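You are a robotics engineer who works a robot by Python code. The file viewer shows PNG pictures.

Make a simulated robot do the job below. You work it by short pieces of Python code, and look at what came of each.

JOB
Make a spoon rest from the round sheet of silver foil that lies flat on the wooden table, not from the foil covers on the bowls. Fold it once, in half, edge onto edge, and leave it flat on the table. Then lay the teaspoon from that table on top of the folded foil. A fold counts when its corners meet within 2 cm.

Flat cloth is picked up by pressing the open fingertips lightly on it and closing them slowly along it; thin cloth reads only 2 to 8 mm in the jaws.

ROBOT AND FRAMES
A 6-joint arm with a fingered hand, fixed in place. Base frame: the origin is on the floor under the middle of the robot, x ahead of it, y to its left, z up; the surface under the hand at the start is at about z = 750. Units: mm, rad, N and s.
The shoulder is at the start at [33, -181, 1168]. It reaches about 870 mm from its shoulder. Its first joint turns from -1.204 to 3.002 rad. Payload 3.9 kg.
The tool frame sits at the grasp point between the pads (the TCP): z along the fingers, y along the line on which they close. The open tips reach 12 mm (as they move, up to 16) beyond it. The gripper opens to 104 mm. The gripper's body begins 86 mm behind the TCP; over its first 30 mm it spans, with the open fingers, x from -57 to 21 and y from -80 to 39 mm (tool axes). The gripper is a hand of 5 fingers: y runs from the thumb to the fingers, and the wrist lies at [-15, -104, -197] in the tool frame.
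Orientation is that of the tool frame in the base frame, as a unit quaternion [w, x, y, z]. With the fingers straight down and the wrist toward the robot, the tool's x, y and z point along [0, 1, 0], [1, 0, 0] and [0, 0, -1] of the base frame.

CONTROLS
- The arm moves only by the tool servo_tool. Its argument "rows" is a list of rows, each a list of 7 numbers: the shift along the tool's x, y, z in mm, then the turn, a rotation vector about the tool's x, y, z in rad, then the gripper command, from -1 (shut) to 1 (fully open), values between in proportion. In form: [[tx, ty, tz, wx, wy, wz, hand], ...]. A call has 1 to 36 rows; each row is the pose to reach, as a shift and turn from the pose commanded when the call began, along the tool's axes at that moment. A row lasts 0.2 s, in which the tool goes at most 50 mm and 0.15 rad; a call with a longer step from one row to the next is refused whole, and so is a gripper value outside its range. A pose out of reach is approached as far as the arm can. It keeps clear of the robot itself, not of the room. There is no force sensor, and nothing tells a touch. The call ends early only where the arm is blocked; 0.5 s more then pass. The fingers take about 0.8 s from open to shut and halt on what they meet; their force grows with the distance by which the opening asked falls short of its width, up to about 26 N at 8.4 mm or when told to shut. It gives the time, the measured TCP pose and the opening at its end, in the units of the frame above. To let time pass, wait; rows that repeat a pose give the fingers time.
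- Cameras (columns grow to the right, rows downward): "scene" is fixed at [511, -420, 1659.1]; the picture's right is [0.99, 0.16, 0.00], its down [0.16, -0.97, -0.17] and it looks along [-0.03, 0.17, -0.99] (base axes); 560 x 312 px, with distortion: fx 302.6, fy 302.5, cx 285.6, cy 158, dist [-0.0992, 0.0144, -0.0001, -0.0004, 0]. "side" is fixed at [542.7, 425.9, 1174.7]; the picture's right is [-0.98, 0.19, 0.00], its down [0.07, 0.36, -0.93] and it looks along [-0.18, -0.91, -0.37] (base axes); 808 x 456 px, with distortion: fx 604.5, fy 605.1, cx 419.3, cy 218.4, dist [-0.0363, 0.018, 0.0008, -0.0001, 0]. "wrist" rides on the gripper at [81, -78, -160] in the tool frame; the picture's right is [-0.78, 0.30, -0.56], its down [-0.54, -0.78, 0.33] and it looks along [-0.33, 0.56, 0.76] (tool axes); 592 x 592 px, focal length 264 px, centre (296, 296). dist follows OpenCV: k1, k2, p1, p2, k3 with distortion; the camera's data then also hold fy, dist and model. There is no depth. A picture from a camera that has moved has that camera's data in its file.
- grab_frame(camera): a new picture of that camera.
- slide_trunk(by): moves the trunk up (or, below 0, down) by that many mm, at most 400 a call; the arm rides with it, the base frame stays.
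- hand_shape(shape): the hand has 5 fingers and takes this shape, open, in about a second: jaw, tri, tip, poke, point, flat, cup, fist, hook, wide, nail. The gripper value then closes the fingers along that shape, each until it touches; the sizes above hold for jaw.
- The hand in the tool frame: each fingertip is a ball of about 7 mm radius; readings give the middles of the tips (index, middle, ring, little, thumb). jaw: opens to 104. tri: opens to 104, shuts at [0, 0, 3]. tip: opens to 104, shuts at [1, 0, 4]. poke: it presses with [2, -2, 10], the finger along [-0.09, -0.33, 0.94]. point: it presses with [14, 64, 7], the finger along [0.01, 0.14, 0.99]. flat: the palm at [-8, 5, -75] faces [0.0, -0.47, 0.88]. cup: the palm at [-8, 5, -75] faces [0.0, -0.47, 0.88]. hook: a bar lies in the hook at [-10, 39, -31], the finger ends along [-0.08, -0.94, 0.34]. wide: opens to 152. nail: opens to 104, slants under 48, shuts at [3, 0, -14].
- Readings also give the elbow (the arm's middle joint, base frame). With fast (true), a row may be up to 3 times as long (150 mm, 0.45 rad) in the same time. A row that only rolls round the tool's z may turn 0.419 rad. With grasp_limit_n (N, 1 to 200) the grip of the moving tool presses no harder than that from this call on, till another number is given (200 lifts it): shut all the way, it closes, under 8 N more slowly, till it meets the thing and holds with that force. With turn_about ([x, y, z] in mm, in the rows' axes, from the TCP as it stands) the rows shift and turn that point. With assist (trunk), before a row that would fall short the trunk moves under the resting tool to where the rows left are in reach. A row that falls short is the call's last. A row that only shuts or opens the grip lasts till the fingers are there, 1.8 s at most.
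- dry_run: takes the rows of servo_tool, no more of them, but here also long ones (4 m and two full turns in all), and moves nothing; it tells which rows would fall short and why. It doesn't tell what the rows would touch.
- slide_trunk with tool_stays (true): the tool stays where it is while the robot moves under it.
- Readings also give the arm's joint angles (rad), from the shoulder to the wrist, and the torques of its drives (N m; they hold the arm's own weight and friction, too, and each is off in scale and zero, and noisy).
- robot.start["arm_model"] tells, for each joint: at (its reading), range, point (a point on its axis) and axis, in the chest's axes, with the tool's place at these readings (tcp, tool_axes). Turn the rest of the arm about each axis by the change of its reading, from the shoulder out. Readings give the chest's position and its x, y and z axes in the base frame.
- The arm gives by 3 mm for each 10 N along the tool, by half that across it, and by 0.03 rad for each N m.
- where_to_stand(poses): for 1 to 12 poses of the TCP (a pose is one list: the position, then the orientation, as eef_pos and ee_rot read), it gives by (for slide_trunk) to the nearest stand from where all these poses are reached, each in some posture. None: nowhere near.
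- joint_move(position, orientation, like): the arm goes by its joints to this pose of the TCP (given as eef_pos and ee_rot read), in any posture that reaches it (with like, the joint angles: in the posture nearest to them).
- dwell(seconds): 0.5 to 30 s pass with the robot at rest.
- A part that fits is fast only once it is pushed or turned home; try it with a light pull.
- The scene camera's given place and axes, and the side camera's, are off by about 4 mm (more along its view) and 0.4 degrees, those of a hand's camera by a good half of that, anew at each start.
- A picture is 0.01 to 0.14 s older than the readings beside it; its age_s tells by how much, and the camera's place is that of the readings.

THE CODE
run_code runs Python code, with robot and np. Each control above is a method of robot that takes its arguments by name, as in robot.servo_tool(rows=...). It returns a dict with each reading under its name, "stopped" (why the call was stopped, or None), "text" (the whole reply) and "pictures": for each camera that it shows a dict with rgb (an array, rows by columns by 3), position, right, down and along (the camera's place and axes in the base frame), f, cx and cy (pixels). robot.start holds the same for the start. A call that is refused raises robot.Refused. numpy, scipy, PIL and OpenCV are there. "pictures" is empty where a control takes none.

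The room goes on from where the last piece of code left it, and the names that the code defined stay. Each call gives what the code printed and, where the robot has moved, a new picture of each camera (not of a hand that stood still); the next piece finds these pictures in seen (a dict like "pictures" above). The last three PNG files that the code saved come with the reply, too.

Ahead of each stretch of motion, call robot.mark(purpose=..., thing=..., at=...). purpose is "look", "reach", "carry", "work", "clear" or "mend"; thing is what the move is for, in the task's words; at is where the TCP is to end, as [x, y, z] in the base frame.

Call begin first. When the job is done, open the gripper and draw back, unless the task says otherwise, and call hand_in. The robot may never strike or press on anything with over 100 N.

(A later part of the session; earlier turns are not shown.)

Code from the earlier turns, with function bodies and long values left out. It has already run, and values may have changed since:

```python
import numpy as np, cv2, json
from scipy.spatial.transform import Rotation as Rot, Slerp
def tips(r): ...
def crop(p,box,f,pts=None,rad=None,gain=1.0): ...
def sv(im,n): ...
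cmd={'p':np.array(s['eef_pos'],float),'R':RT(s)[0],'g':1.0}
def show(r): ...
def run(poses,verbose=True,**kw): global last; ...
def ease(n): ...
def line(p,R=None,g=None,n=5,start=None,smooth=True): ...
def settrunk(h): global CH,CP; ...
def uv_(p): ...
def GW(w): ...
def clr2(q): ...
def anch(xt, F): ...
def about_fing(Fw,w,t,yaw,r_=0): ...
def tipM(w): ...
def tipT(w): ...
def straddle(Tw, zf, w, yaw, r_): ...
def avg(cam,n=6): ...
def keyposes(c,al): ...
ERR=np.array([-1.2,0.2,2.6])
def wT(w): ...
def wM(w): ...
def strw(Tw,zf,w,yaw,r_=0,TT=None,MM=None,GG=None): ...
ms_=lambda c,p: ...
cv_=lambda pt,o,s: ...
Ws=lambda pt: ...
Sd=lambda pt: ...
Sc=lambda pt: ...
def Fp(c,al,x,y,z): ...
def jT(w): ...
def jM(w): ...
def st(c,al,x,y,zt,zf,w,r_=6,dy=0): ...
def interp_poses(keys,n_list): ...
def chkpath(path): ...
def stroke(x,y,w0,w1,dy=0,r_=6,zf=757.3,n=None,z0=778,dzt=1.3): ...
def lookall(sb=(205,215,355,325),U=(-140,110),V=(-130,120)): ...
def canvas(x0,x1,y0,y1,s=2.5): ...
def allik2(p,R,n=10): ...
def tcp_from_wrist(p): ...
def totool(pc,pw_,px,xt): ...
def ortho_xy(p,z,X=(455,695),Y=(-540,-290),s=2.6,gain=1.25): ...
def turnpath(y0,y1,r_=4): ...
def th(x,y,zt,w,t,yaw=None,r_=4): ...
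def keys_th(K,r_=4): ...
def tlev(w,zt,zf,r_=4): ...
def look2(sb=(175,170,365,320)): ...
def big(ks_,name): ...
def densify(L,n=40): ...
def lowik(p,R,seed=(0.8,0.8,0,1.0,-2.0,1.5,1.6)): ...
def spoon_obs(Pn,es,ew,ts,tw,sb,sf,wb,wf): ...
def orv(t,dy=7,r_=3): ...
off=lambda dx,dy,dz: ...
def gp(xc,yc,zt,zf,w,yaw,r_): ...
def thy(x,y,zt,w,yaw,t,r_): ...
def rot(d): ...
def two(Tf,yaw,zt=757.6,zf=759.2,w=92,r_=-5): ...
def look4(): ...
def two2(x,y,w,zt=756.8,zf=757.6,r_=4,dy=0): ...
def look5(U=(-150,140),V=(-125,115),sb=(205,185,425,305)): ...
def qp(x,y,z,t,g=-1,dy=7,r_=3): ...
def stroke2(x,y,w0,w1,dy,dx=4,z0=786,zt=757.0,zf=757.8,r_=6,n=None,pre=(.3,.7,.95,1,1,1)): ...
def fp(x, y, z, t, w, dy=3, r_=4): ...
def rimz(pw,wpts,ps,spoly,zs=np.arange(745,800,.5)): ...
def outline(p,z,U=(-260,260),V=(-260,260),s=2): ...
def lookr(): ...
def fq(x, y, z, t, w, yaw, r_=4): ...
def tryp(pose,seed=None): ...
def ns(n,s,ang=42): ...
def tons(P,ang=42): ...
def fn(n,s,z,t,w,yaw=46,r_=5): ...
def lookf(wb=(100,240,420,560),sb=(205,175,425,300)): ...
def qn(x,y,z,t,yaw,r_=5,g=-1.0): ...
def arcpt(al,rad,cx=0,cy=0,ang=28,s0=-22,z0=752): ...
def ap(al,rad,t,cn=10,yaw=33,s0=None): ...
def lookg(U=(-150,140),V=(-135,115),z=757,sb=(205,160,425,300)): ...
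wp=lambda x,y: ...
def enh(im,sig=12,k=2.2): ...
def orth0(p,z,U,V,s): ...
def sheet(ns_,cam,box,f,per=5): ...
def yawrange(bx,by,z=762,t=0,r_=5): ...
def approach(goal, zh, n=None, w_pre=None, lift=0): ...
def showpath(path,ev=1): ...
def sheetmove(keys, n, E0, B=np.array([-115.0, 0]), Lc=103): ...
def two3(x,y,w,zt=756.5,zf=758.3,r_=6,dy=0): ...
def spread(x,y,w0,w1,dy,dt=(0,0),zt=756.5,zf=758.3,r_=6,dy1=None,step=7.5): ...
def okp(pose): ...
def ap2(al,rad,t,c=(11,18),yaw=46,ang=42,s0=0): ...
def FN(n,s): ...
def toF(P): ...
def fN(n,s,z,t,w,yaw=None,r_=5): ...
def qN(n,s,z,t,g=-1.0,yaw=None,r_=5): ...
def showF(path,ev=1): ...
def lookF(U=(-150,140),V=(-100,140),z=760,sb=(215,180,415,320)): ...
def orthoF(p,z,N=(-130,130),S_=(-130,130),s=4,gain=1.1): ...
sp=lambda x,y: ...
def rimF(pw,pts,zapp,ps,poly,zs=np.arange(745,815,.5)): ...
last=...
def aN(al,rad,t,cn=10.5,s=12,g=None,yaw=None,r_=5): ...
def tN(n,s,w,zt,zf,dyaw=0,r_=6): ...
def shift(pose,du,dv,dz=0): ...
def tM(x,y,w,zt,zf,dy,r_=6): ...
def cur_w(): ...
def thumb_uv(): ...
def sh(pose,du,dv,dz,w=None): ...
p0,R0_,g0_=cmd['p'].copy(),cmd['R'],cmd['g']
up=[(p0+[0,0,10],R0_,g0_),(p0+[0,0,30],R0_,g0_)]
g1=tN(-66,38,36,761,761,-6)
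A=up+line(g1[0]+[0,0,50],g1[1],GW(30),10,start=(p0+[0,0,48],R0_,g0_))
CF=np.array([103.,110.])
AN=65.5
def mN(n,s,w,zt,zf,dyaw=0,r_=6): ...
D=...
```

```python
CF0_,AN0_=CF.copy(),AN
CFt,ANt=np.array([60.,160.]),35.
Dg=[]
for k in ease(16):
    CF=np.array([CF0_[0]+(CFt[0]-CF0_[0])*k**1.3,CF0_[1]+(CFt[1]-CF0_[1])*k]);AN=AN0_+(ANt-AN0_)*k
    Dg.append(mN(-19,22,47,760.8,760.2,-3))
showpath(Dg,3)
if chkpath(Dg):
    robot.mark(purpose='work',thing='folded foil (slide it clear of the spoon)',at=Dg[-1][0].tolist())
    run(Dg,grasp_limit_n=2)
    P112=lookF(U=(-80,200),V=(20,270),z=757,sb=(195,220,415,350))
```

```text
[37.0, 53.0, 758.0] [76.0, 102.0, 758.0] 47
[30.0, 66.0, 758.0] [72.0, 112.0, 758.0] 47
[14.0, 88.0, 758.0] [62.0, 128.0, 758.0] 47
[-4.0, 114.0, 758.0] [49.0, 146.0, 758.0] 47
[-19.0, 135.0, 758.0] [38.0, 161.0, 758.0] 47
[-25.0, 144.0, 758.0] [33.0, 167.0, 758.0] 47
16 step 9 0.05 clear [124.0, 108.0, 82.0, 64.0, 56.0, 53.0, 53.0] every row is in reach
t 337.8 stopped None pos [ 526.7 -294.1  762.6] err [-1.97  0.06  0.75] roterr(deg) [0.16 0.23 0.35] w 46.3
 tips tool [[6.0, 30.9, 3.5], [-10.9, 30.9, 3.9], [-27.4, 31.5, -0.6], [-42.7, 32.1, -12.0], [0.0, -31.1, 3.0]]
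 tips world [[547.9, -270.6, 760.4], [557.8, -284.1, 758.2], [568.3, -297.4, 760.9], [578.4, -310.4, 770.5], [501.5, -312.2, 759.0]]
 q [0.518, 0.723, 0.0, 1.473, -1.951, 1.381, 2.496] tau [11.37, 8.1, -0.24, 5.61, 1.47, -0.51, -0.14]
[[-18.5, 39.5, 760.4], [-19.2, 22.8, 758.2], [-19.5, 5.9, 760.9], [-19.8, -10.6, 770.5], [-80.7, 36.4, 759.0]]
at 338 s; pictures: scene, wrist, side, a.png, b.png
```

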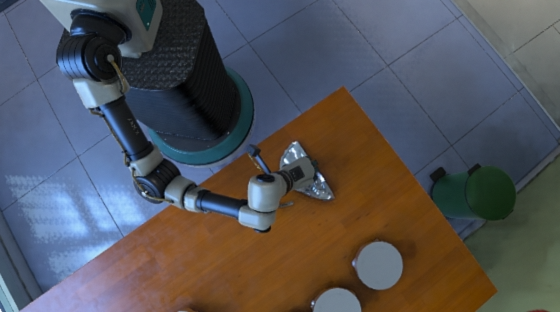

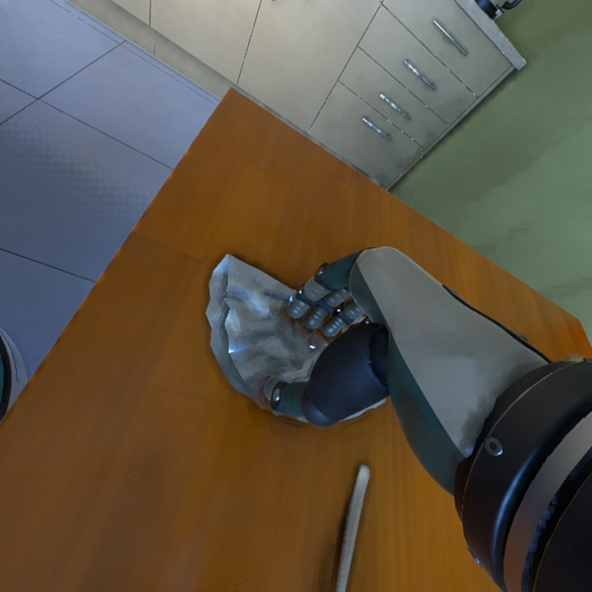

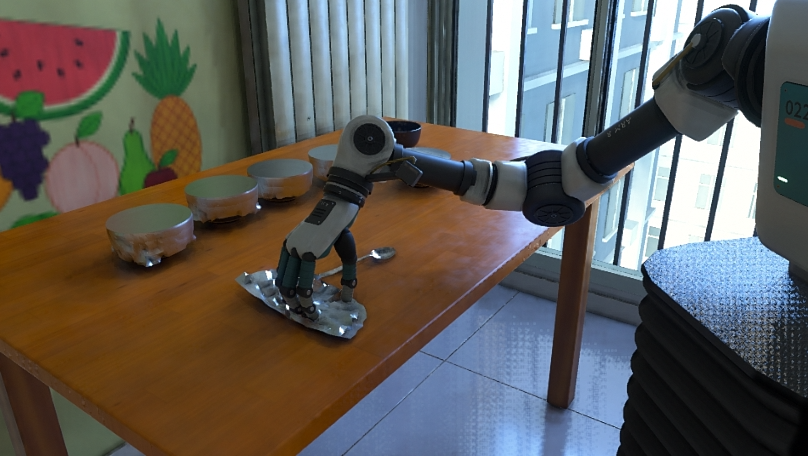

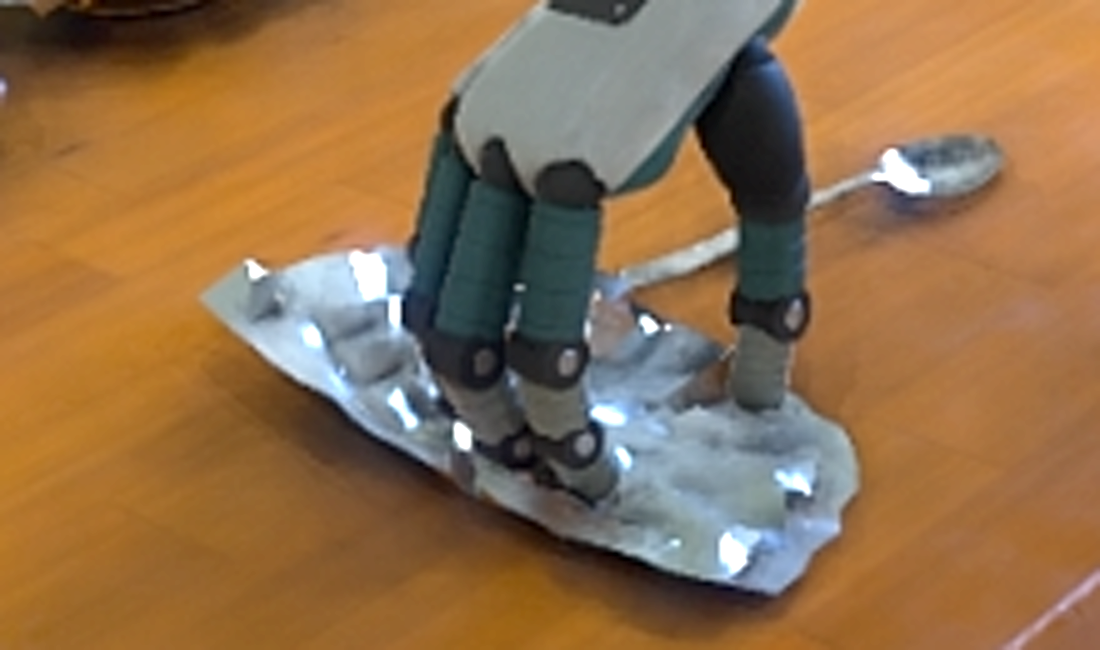

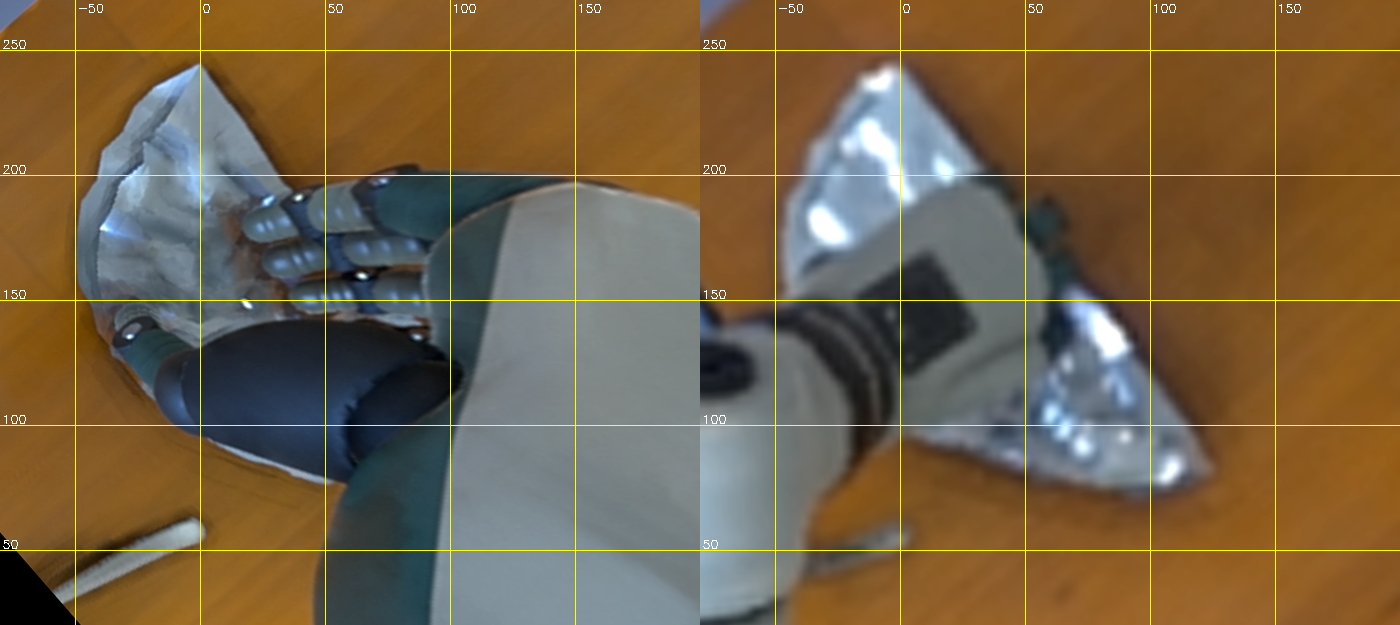

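```python
CF=np.array([62.,163.]);AN=37.8
def hop(goal,zlift,wpre,n=4):
    # up, over, and down in one arc
    p0,Ra,ga=cmd['p'].copy(),cmd['R'],cmd['g'];sl=Slerp([0,1],Rot.concatenate([Ra,goal[1]]))
    P_=[(p0+[0,0,zlift*.3],Ra,ga),(p0+[0,0,zlift*.75],Ra,ga)]
    for k in ease(n): P_.append((p0+(goal[0]-p0)*k+[0,0,zlift],sl(k),GW(wpre)))
    Dn=[(goal[0]+[0,0,zlift*f],goal[1],goal[2]) for f in (.72,.45,.22,.07,0)]
    return P_,Dn
g=mN(-20,-28,18,764.5,762,0)
A,D=hop(g,38,12)
S=[mN(-20,-28,w,764,761.8,0) for w in (23,29,35,41,47,53)]
showF(A+D+S,2)
if chkpath(A+D+S):
    robot.mark(purpose='work',thing='folded foil (press it flat)',at=S[-1][0].tolist())
    run(A,verbose=False,grasp_limit_n=200);run(D+S,grasp_limit_n=2)
    P113=lookF(U=(-80,200),V=(20,270),z=757,sb=(195,220,415,350))
```

```text
[-80.0, 38.0, 770.0] [-21.0, 21.0, 769.0] 47
[-61.0, 28.0, 797.0] [-35.0, 15.0, 796.0] 12
[-51.0, -9.0, 799.0] [-25.0, -21.0, 797.0] 12
[-52.0, -18.0, 789.0] [-19.0, -29.0, 787.0] 18
[-52.0, -18.0, 770.0] [-19.0, -29.0, 768.0] 18
[-52.0, -18.0, 762.0] [-19.0, -29.0, 759.0] 18
[-63.0, -18.0, 761.0] [-19.0, -29.0, 759.0] 29
[-75.0, -18.0, 761.0] [-19.0, -29.0, 759.0] 41
[-87.0, -18.0, 761.0] [-19.0, -29.0, 759.0] 53
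17 step 19 0.037 clear [57.0, 72.0, 80.0, 72.0, 71.0, 71.0, 72.0] every row is in reach
t 342.3 stopped None pos [ 560.3 -336.1  766.8] err [-1.48 -0.72  2.55] roterr(deg) [-0.08  0.36 -0.03] w 52.0
 tips tool [[4.9, 32.7, 4.3], [-11.2, 33.2, 4.2], [-27.3, 34.1, 0.2], [-43.1, 36.5, -12.5], [0.1, -34.5, 2.8]]
 tips world [[581.1, -310.4, 762.8], [592.1, -322.0, 761.1], [603.8, -333.6, 763.4], [617.0, -344.7, 774.3], [534.3, -358.8, 764.3]]
 q [0.712, 0.684, 0.0, 1.18, -1.979, 1.494, 2.241] tau [14.49, 7.52, -0.35, 5.87, 1.52, -0.33, -0.11]
[[-21.6, -12.5, 762.8], [-21.2, -28.6, 761.1], [-20.3, -45.0, 763.4], [-17.8, -62.1, 774.3], [-88.8, -17.4, 764.3]]
at 342 s; pictures: scene, wrist, side, a.png, b.png
```

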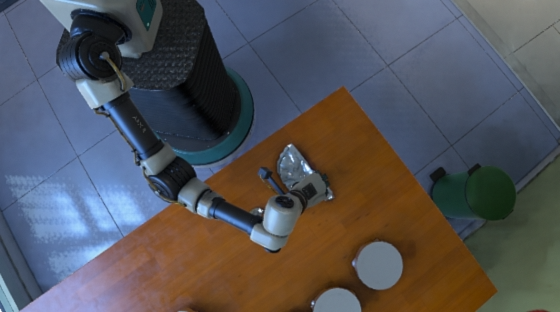

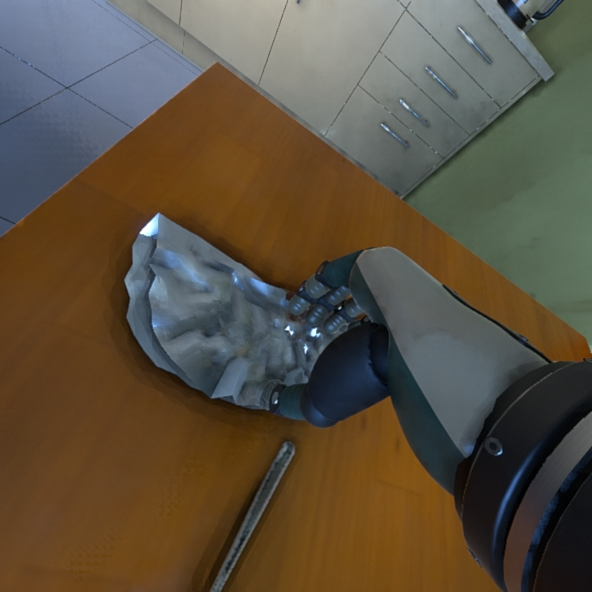

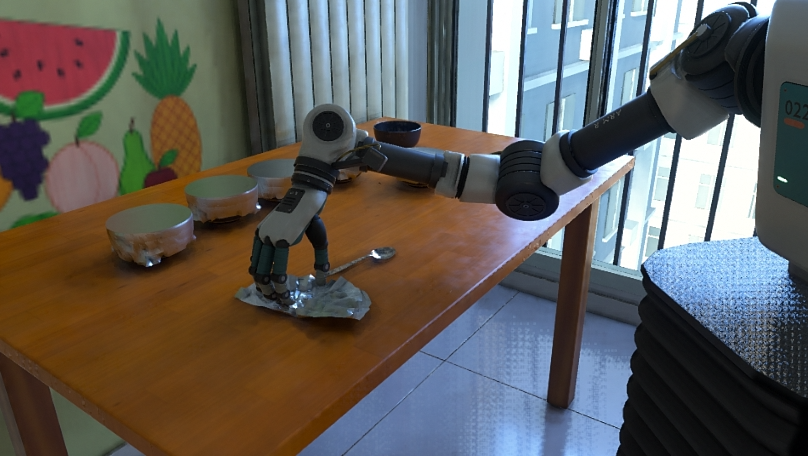

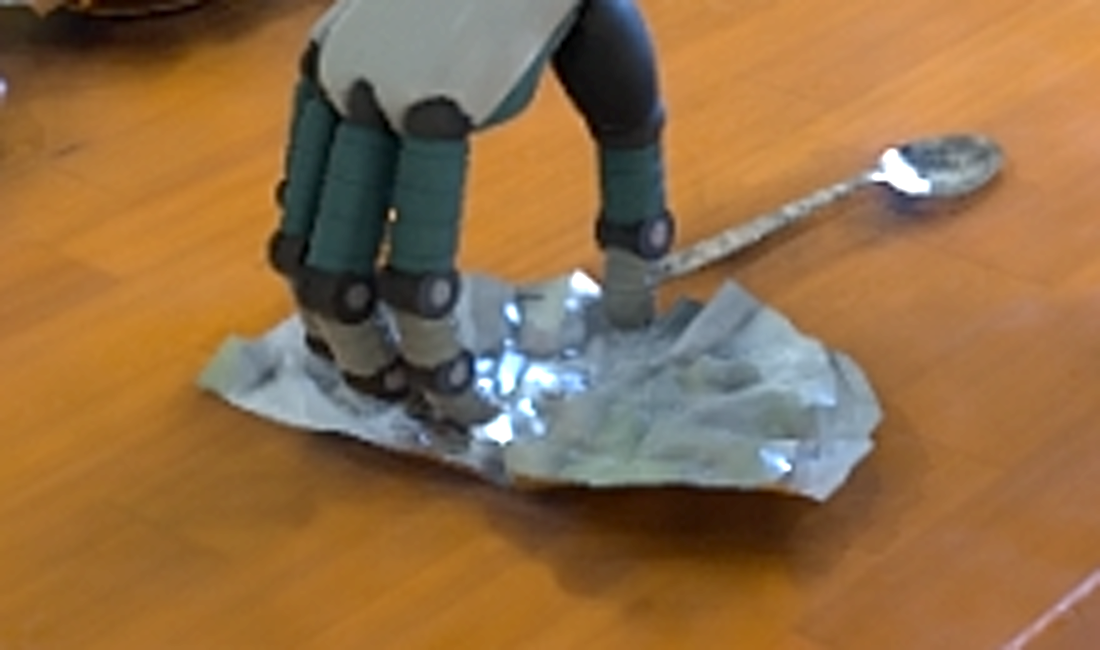

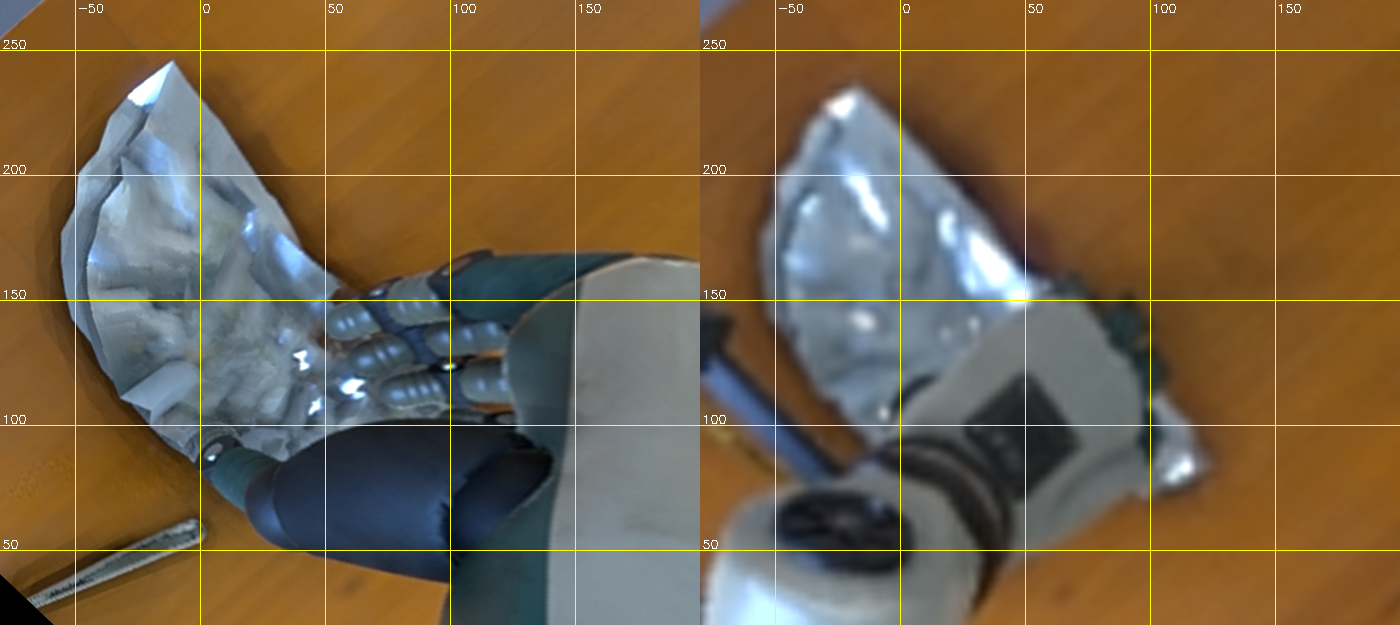

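```python
sav=(CF.copy(),AN)
for tr in (-70,-24,20):
    settrunk(tr)
    print('trunk',tr,[( (bx,by),yawrange(bx,by)) for bx,by in ((530,-290),(560,-290),(590,-290),(560,-330),(530,-330),(467,-428))])
settrunk(-70)
```

```text
trunk -70 [((530, -290), [15, 90]), ((560, -290), [15, 100]), ((590, -290), [10, 100]), ((560, -330), [10, 105]), ((530, -330), [15, 90]), ((467, -428), [10, 90])]
trunk -24 [((530, -290), [10, 115]), ((560, -290), [10, 105]), ((590, -290), [5, 85]), ((560, -330), [5, 90]), ((530, -330), [10, 120]), ((467, -428), [5, 100])]
trunk 20 [((530, -290), [5, 100]), ((560, -290), [5, 80]), ((590, -290), [5, 65]), ((560, -330), [0, 70]), ((530, -330), [5, 90]), ((467, -428), [0, 95])]
at 342 s; pictures: none, as the robot has not moved
```

```python
m0=uv_(cmd['p']+ERR+cmd['R'].apply(wM(53)))[0];x0,y0=m0[:2];print(m0)
Dg=[tM(x0,y0,53,761.8,761,37.8)]+[tM(x0+(61-x0)*k,y0+(140-y0)*k,53,761.5,760.8,37.8-28.5*k) for k in ease(10)]
if chkpath(Dg):
    robot.mark(purpose='work',thing='folded foil (turn it for smoothing)',at=Dg[-1][0].tolist())
    run(Dg,grasp_limit_n=2)
    P114=lookF(U=(-80,200),V=(30,290),z=757,sb=(195,220,415,360))
```

```text
[ 63.36 128.62 761.8 ]
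11 step 4 0.074 clear [71.0, 65.0, 58.0, 53.0, 53.0] every row is in reach
t 344.7 stopped None pos [ 553.3 -307.4  763.7] err [-2.26 -0.23  1.2 ] roterr(deg) [0.21 0.25 0.07] w 52.1
 tips tool [[4.9, 32.7, 4.3], [-11.2, 33.2, 4.2], [-27.3, 34.1, 0.2], [-43.1, 36.5, -12.5], [0.1, -34.5, 2.8]]
 tips world [[583.9, -294.6, 760.5], [588.1, -310.1, 758.8], [592.8, -325.9, 761.1], [598.9, -342.0, 772.0], [519.7, -315.0, 760.4]]
 q [0.511, 0.724, 0.0, 1.55, -2.176, 1.274, 2.934] tau [11.88, 7.89, -0.27, 5.92, 1.21, -0.75, -0.06]
[[-9.1, -2.7, 760.5], [-16.2, -17.0, 758.8], [-23.3, -31.9, 761.1], [-29.5, -48.0, 772.0], [-70.5, 25.0, 760.4]]
at 345 s; pictures: scene, wrist, side, a.png, b.png
```

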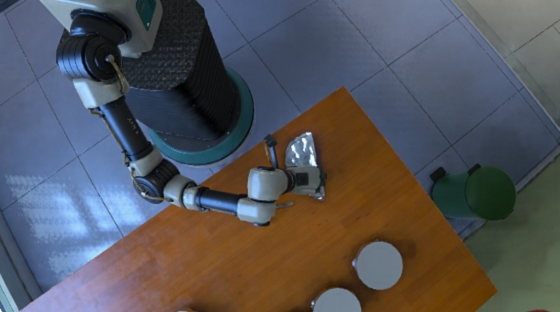

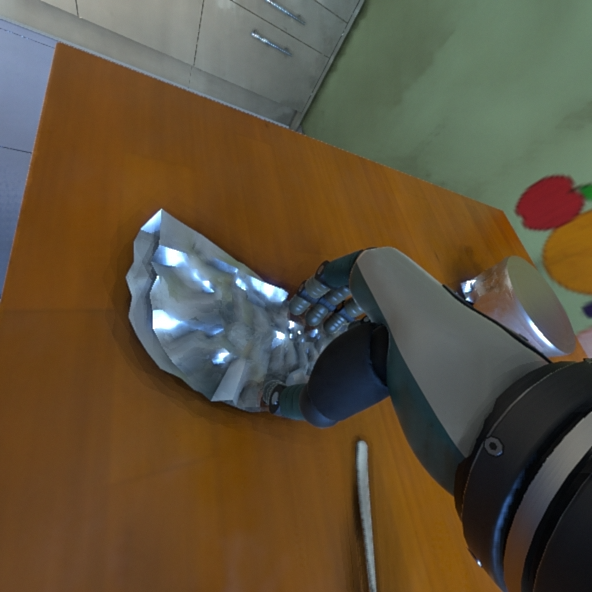

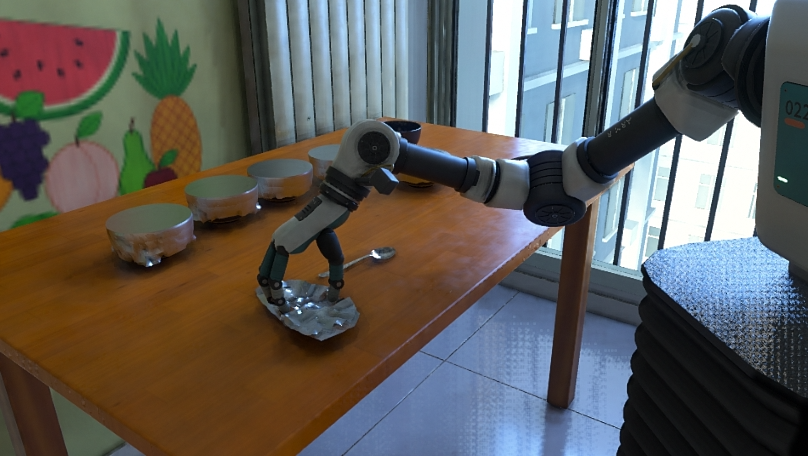

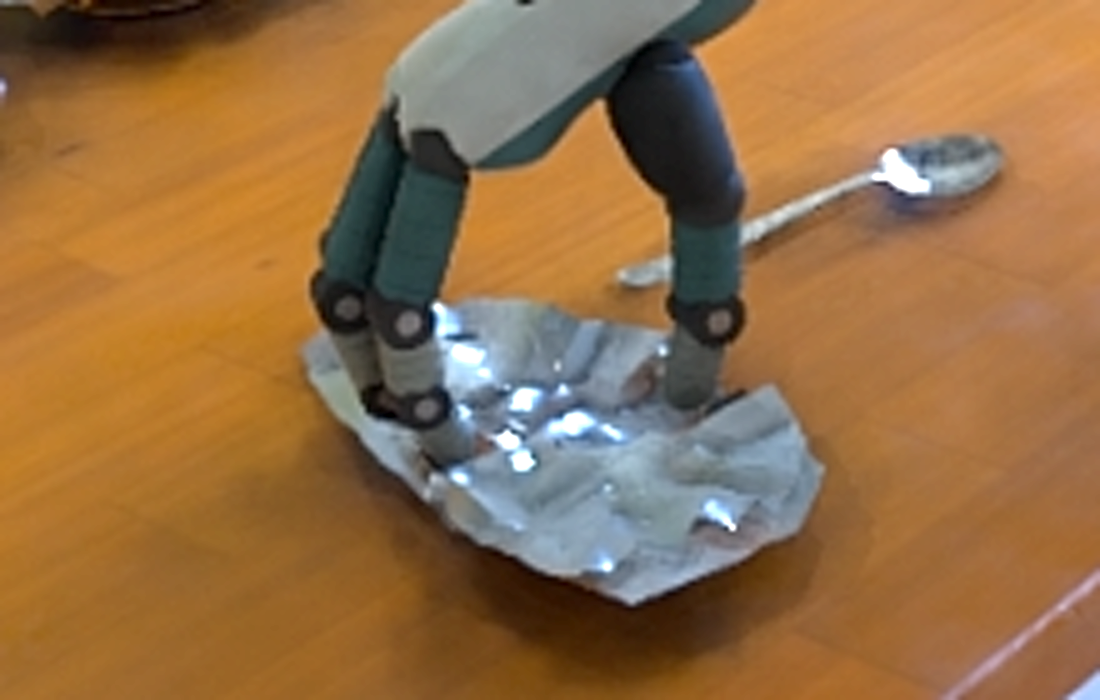

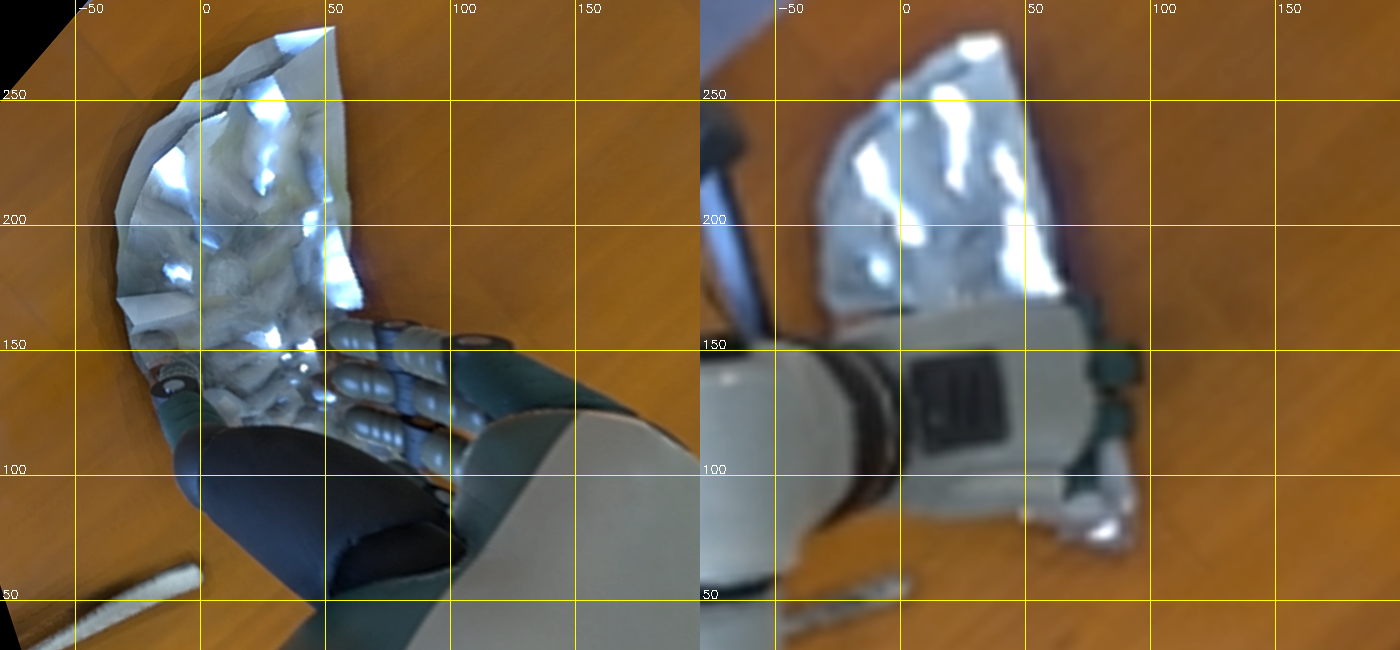

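```python
CF=np.array([66.5,172.5]);AN=14.5
g=mN(-25,42,50,763.5,762,81);showF([g]);print(okp(g),okp(mN(-25,42,112,763.5,762,81)))
p0,R0_,g0_=cmd['p'].copy(),cmd['R'],cmd['g']
A=[(p0+[0,0,10],R0_,g0_),(p0+[0,0,28],R0_,g0_)]
sl=Slerp([0,1],Rot.concatenate([R0_,g[1]]))
ks=np.cumsum([.4,.8]+[1]*9+[.8,.4]);ks/=ks[-1]
A+=[(p0+(g[0]-p0)*k+[0,0,44],sl(k),GW(46)) for k in ks]
if chkpath(A):
    robot.mark(purpose='reach',thing='folded foil (press it flat)',at=g[0].tolist())
    run(A,grasp_limit_n=200)
    P115=lookF(U=(-80,200),V=(30,290),z=760,sb=(195,220,415,360))
```

```text
[-45.0, -20.0, 761.0] [-24.0, 41.0, 759.0] 50
(3.8, np.float64(0.75), 0.0, 106) (0.0, np.float64(0.61), 0.01, 122)
15 step 18 0.132 clear [56.0, 68.0, 72.0, 85.0, -99.0, -99.0] would fall short: row 14, 15 (row 14: joint 5 at its end (1 is at the shoulder); short by 3.0 mm and 0.122 rad; the last pose is in reach with the trunk moved by -100.0 mm; with assist the robot looks for a place from which the rows are in reach)
at 345 s; pictures: scene, wrist, side
```

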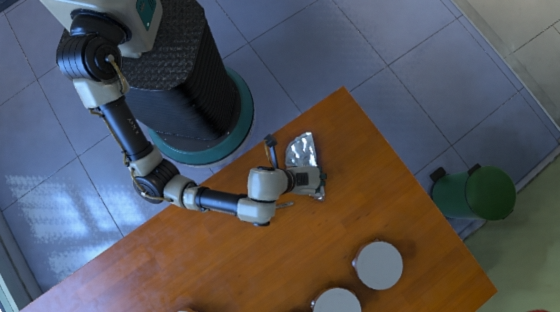

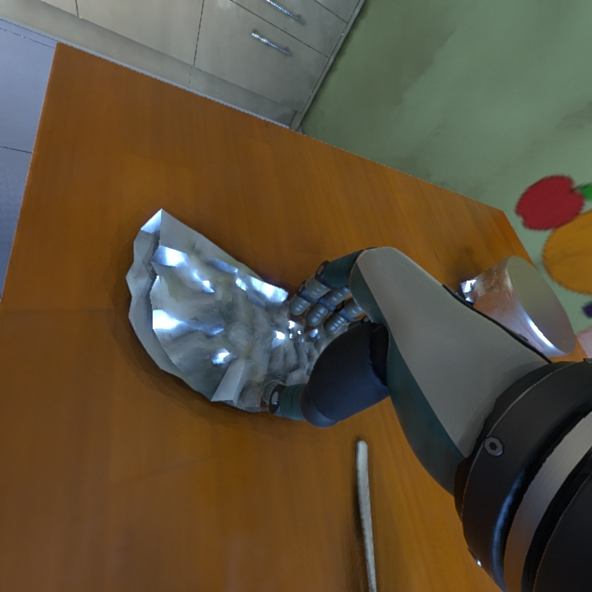

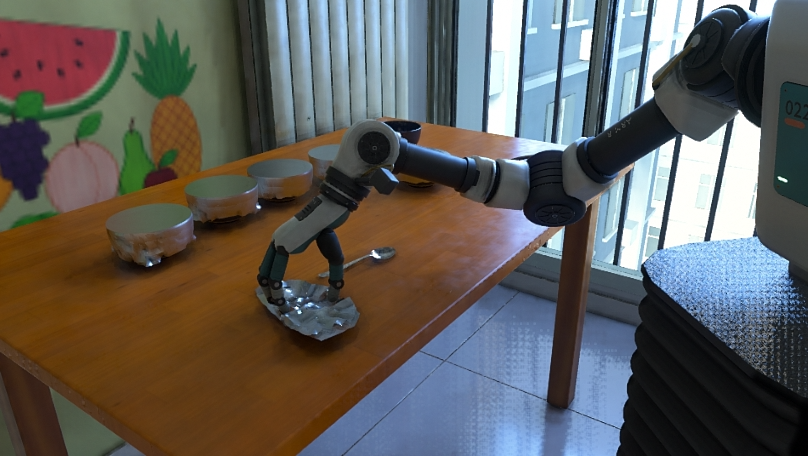

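```python
def upz(pose,dz): return (pose[0]+[0,0,dz],pose[1],pose[2])
for tr in (-50,-35,-24,-10):
    settrunk(tr);print('trunk',tr)
    for dyw in (72,78,84):
        ps_=[mN(-25,42,50,763.5,762,dyw),mN(-25,42,112,763.5,762,dyw),mN(-62,30,30,763.5,762,dyw)]
        print('  ',dyw,[[(o[0],float(o[1]),o[2]) for o in (okp(p_),okp(upz(p_,40)))] for p_ in ps_])
    print('   spoon',[[(yw,)+tuple(map(float,okp(qn(-66,31,z,0,yw))[:3])) for z in (762,810)] for yw in (95,105,113)])
settrunk(-70)
```

```text
trunk -50
   72 [[(0.0, 0.79, 0.1), (0.0, 0.87, 0.02)], [(0.0, 0.69, 0.1), (0.0, 0.77, 0.03)], [(0.0, 0.96, 0.07), (0.3, 1.02, 0.0)]]
   78 [[(0.0, 0.7, 0.06), (4.7, 0.78, 0.0)], [(0.0, 0.55, 0.08), (0.8, 0.65, 0.0)], [(0.0, 0.89, 0.01), (12.7, 1.0, 0.0)]]
   84 [[(0.0, 0.6, 0.03), (13.3, 0.61, 0.0)], [(0.0, 0.37, 0.09), (2.8, 0.46, 0.0)], [(8.4, 0.84, 0.0), (25.0, 0.99, 0.0)]]
   spoon [[(95, 0.0, 0.71, 0.0), (95, 16.2, 0.91, 0.0)], [(105, 18.2, 0.74, 0.0), (105, 34.6, 0.97, 0.0)], [(113, 32.2, 0.76, 0.0), (113, 48.4, 1.02, 0.0)]]
trunk -35
   72 [[(0.0, 0.72, 0.14), (0.0, 0.8, 0.06)], [(0.0, 0.6, 0.15), (0.0, 0.7, 0.07)], [(0.0, 0.89, 0.1), (0.0, 0.97, 0.03)]]
   78 [[(0.0, 0.61, 0.11), (0.0, 0.71, 0.02)], [(0.0, 0.43, 0.14), (0.0, 0.57, 0.04)], [(0.0, 0.82, 0.05), (5.8, 0.92, 0.0)]]
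   84 [[(0.0, 0.49, 0.09), (1.2, 0.6, 0.0)], [(0.7, 0.07, 0.03), (0.0, 0.39, 0.05)], [(0.0, 0.75, 0.01), (17.7, 0.88, 0.0)]]
   spoon [[(95, 0.0, 0.64, 0.04), (95, 11.3, 0.81, 0.0)], [(105, 7.8, 0.52, 0.0), (105, 30.0, 0.87, 0.0)], [(113, 10.7, 0.24, 0.0), (113, 44.0, 0.93, 0.0)]]
trunk -24
   72 [[(0.0, 0.65, 0.17), (0.0, 0.75, 0.09)], [(0.0, 0.53, 0.19), (0.0, 0.65, 0.1)], [(0.0, 0.84, 0.12), (0.0, 0.93, 0.05)]]
   78 [[(0.0, 0.53, 0.15), (0.0, 0.65, 0.06)], [(0.0, 0.31, 0.2), (0.0, 0.49, 0.08)], [(0.0, 0.77, 0.08), (0.0, 0.85, 0.0)]]
   84 [[(0.0, 0.38, 0.15), (0.0, 0.54, 0.03)], [(5.1, 0.07, 0.03), (0.0, 0.25, 0.12)], [(0.0, 0.69, 0.04), (11.1, 0.8, 0.0)]]
   spoon [[(95, 0.0, 0.57, 0.07), (95, 6.7, 0.73, 0.0)], [(105, 0.0, 0.49, 0.01), (105, 25.5, 0.77, 0.0)], [(113, 3.9, 0.34, 0.0), (113, 39.8, 0.81, 0.0)]]
trunk -10
   72 [[(0.0, 0.56, 0.22), (0.0, 0.68, 0.13)], [(0.0, 0.4, 0.24), (0.0, 0.56, 0.14)], [(0.0, 0.77, 0.16), (0.0, 0.87, 0.08)]]
   78 [[(0.0, 0.41, 0.21), (0.0, 0.56, 0.1)], [(2.3, 0.06, 0.02), (0.0, 0.37, 0.15)], [(0.0, 0.69, 0.12), (0.0, 0.79, 0.04)]]
   84 [[(0.4, 0.07, 0.03), (0.0, 0.42, 0.09)], [(11.0, 0.07, 0.03), (3.5, 0.07, 0.03)], [(0.0, 0.6, 0.09), (1.2, 0.71, 0.0)]]
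   spoon [[(95, 0.0, 0.47, 0.11), (95, 0.0, 0.63, 0.0)], [(105, 0.0, 0.36, 0.07), (105, 12.4, 0.27, 0.0)], [(113, 0.0, 0.26, 0.06), (113, 10.9, 0.14, 0.0)]]
at 345 s; pictures: none, as the robot has not moved
```

```python
g=mN(-25,42,50,763.5,762,76)
robot.mark(purpose='reach',thing='folded foil (press it flat)',at=g[0].tolist())
r=robot.slide_trunk(by=46);last=r;settrunk(-24);cmd['p']=cmd['p']+[0,0,46];show(r)
p0,R0_,g0_=cmd['p'].copy(),cmd['R'],cmd['g']
sl=Slerp([0,1],Rot.concatenate([R0_,g[1]]))
ks=np.cumsum([.4,.8]+[1]*8+[.8,.4]);ks/=ks[-1]
A=[(p0+(g[0]+[0,0,40]-p0)*k,sl(k),GW(46)) for k in ks]
if not r['stopped'] and np.linalg.norm(np.array(r['eef_pos'])-p0)<6 and chkpath(A):
    run(A,grasp_limit_n=200)
P115=lookF(U=(-80,200),V=(30,290),z=760,sb=(195,220,415,360))
```

```text
t 346.0 stopped None pos [ 554.5 -307.7  808.9] err [-1.06 -0.53  0.4 ] roterr(deg) [0.39 0.11 0.06] w 52.1
 tips tool [[4.9, 32.7, 4.3], [-11.2, 33.2, 4.2], [-27.3, 34.1, 0.2], [-43.1, 36.5, -12.5], [0.1, -34.5, 2.8]]
 tips world [[585.1, -294.9, 805.8], [589.4, -310.4, 804.1], [594.0, -326.2, 806.3], [600.1, -342.3, 817.2], [520.9, -315.3, 805.5]]
 q [0.504, 0.686, 0.0, 1.492, -2.203, 1.281, 2.897] tau [13.27, 7.93, -0.35, 6.32, 1.38, -0.63, -0.05]
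12 step 3 0.136 clear [100.0, 105.0, 121.0, 148.0, 157.0] every row is in reach
t 348.8 stopped None pos [ 548.  -279.2  805.6] err [-0.78 -1.33  1.5 ] roterr(deg) [0.03 0.06 0.07] w 46.0
 tips tool [[6.2, 29.3, 4.1], [-10.7, 30.5, 3.9], [-26.7, 31.1, -0.5], [-42.9, 32.0, -12.6], [-1.1, -30.3, 3.0]]
 tips world [[539.1, -250.5, 802.4], [555.8, -247.9, 800.8], [572.0, -246.1, 803.5], [589.3, -243.9, 813.9], [551.2, -309.3, 802.3]]
 q [0.993, 0.442, 0.0, 0.73, -2.262, 1.958, 1.347] tau [18.29, 3.75, -0.44, 6.48, 1.53, 0.28, -0.1]
[[-42.5, 42.0, 802.4], [-25.9, 39.1, 800.8], [-9.8, 35.7, 803.5], [7.2, 32.3, 813.9], [-49.7, -17.7, 802.3]]
at 349 s; pictures: scene, wrist, side, a.png, b.png
```

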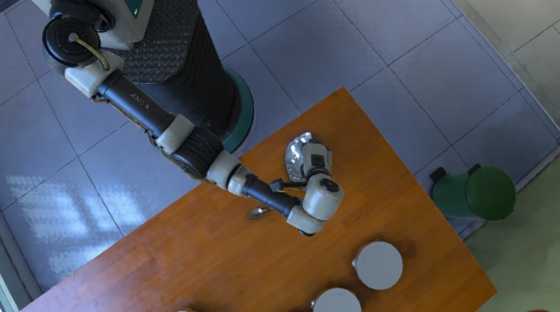

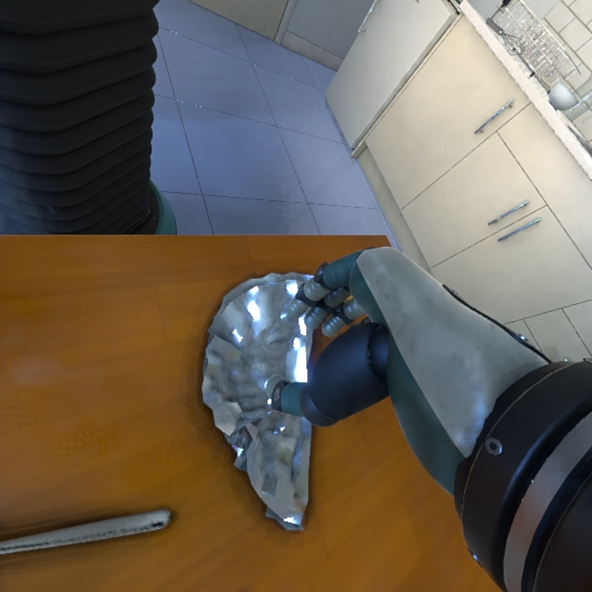

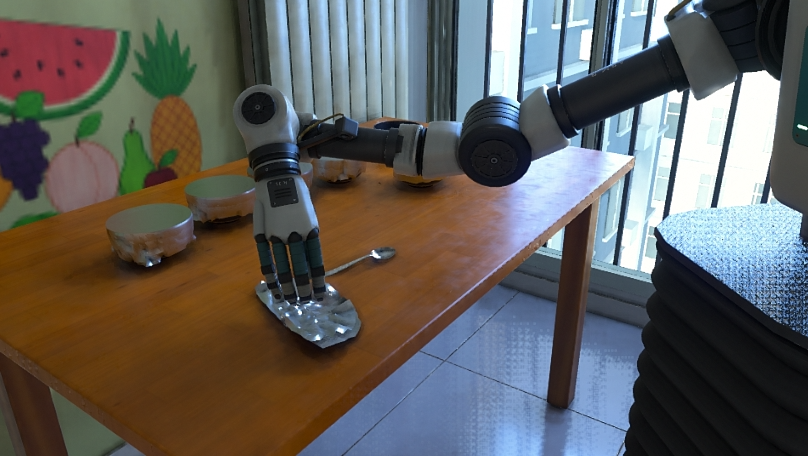

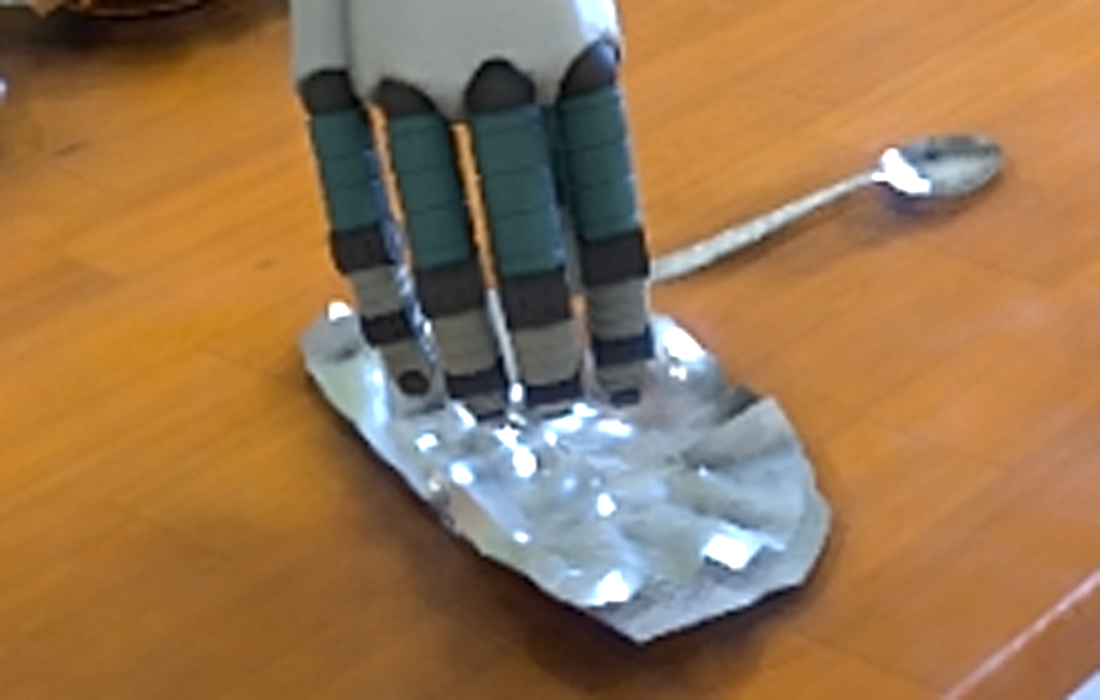

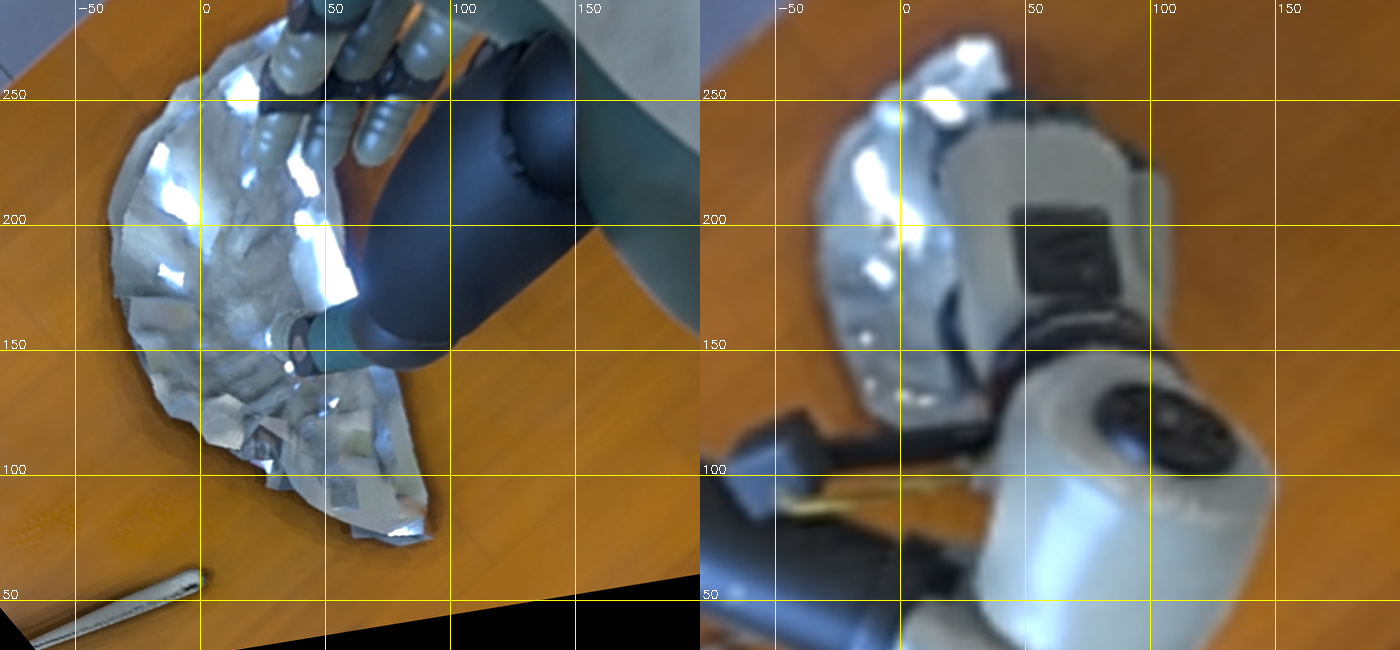

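```python
Pw=avg('wrist',8)
sv(crop(Pw,(180,260,340,550),5,gain=1.3),'e')
sv(orthoF(Pw,765,(-120,30),(-120,120),5),'f')
```

```text
at 349 s; pictures: e.png, f.png
```

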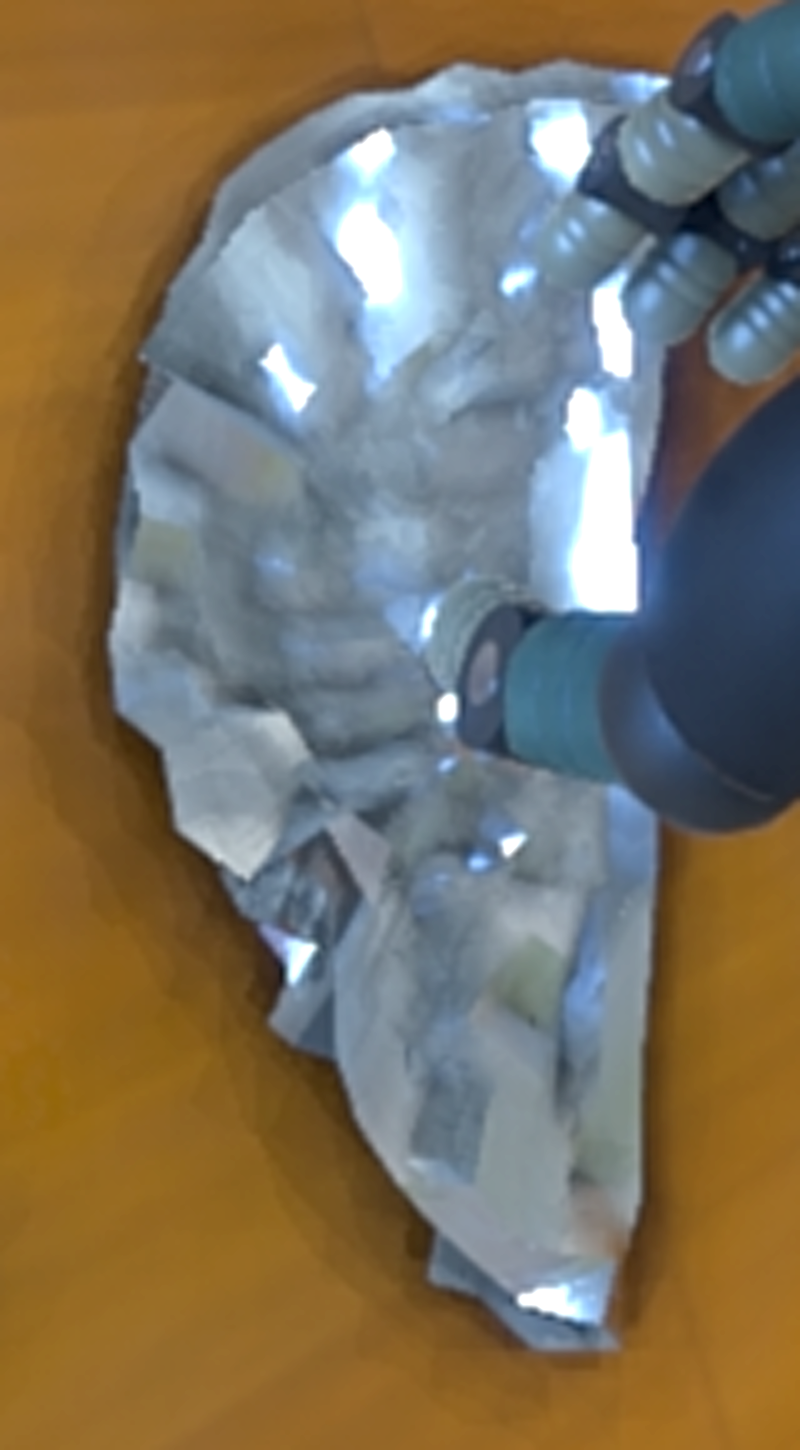

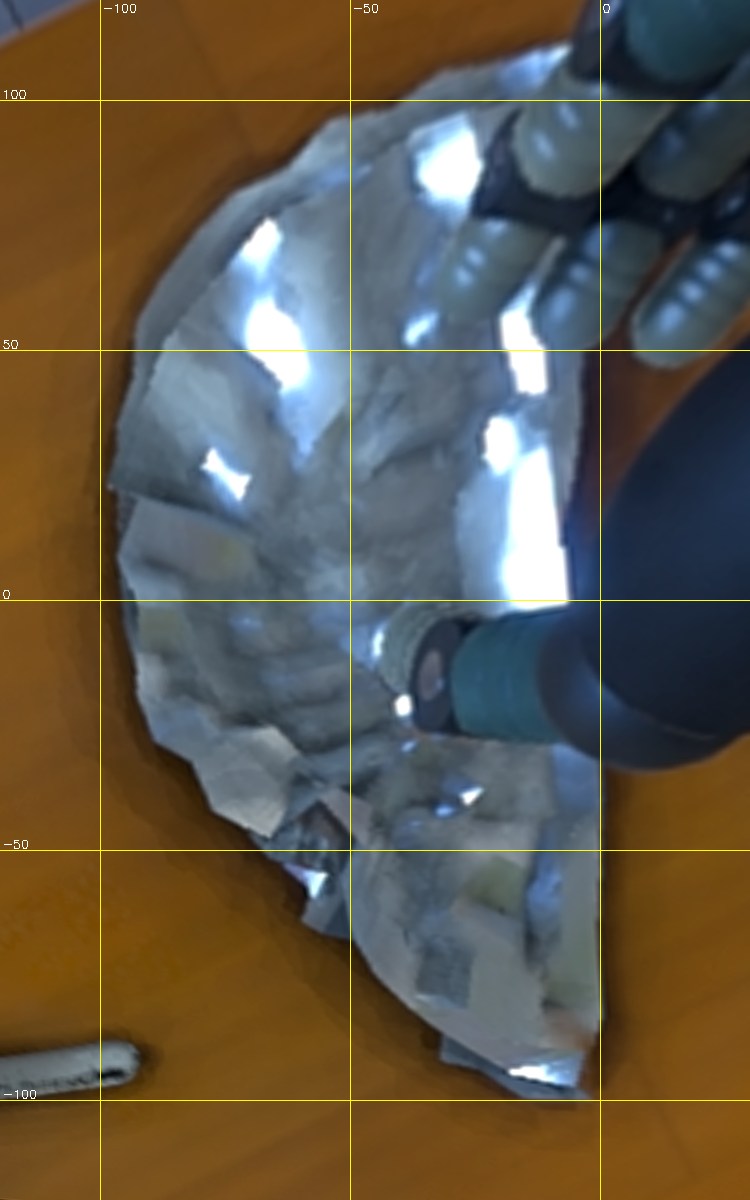

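```python
g=mN(-25,44,50,764,761.8,76)
D=[upz(g,dz) for dz in (29,18,9,3,0)]
S=[mN(-25,44,w,764,761.5,76) for w in (55,62,69,76,83,90,97,104,111)]
showF(D[-1:]+S,3)
if chkpath(D+S):
    robot.mark(purpose='work',thing='folded foil (smooth it flat)',at=S[-1][0].tolist())
    run(D+S,grasp_limit_n=2)
    P116=lookF(U=(-80,200),V=(30,290),z=757,sb=(195,220,415,360))
    sv(orthoF(P116['wrist'],758,(-120,30),(-120,120),4),'f')
```

```text
[-50.0, -16.0, 761.0] [-24.0, 43.0, 759.0] 50
[-55.0, -35.0, 761.0] [-24.0, 43.0, 759.0] 69
[-60.0, -55.0, 761.0] [-24.0, 43.0, 759.0] 90
[-65.0, -75.0, 761.0] [-24.0, 43.0, 759.0] 111
14 step 11 0.011 clear [152.0, 137.0, 135.0, 136.0, 136.0, 134.0] every row is in reach
t 352.0 stopped None pos [ 549.6 -306.2  764.7] err [-0.66  0.16  3.23] roterr(deg) [0.01 0.2  0.1 ] w 104.2
 tips tool [[5.8, 58.6, 1.5], [-10.4, 63.3, 2.4], [-27.4, 62.6, -1.0], [-43.3, 59.8, -22.0], [-0.5, -63.2, 0.4]]
 tips world [[539.0, -248.3, 763.6], [554.6, -242.3, 761.0], [571.8, -241.6, 762.5], [590.1, -242.9, 781.7], [555.1, -369.2, 764.5]]
 q [1.051, 0.456, 0.0, 0.473, -2.346, 1.841, 1.166] tau [17.64, 4.48, -0.34, 6.93, 1.65, 0.4, -0.07]
[[-41.9, 44.1, 763.6], [-25.2, 44.8, 761.0], [-8.6, 40.0, 762.5], [8.3, 33.0, 781.7], [-65.0, -75.7, 764.5]]
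at 352 s; pictures: scene, wrist, side, a.png, b.png, f.png
```

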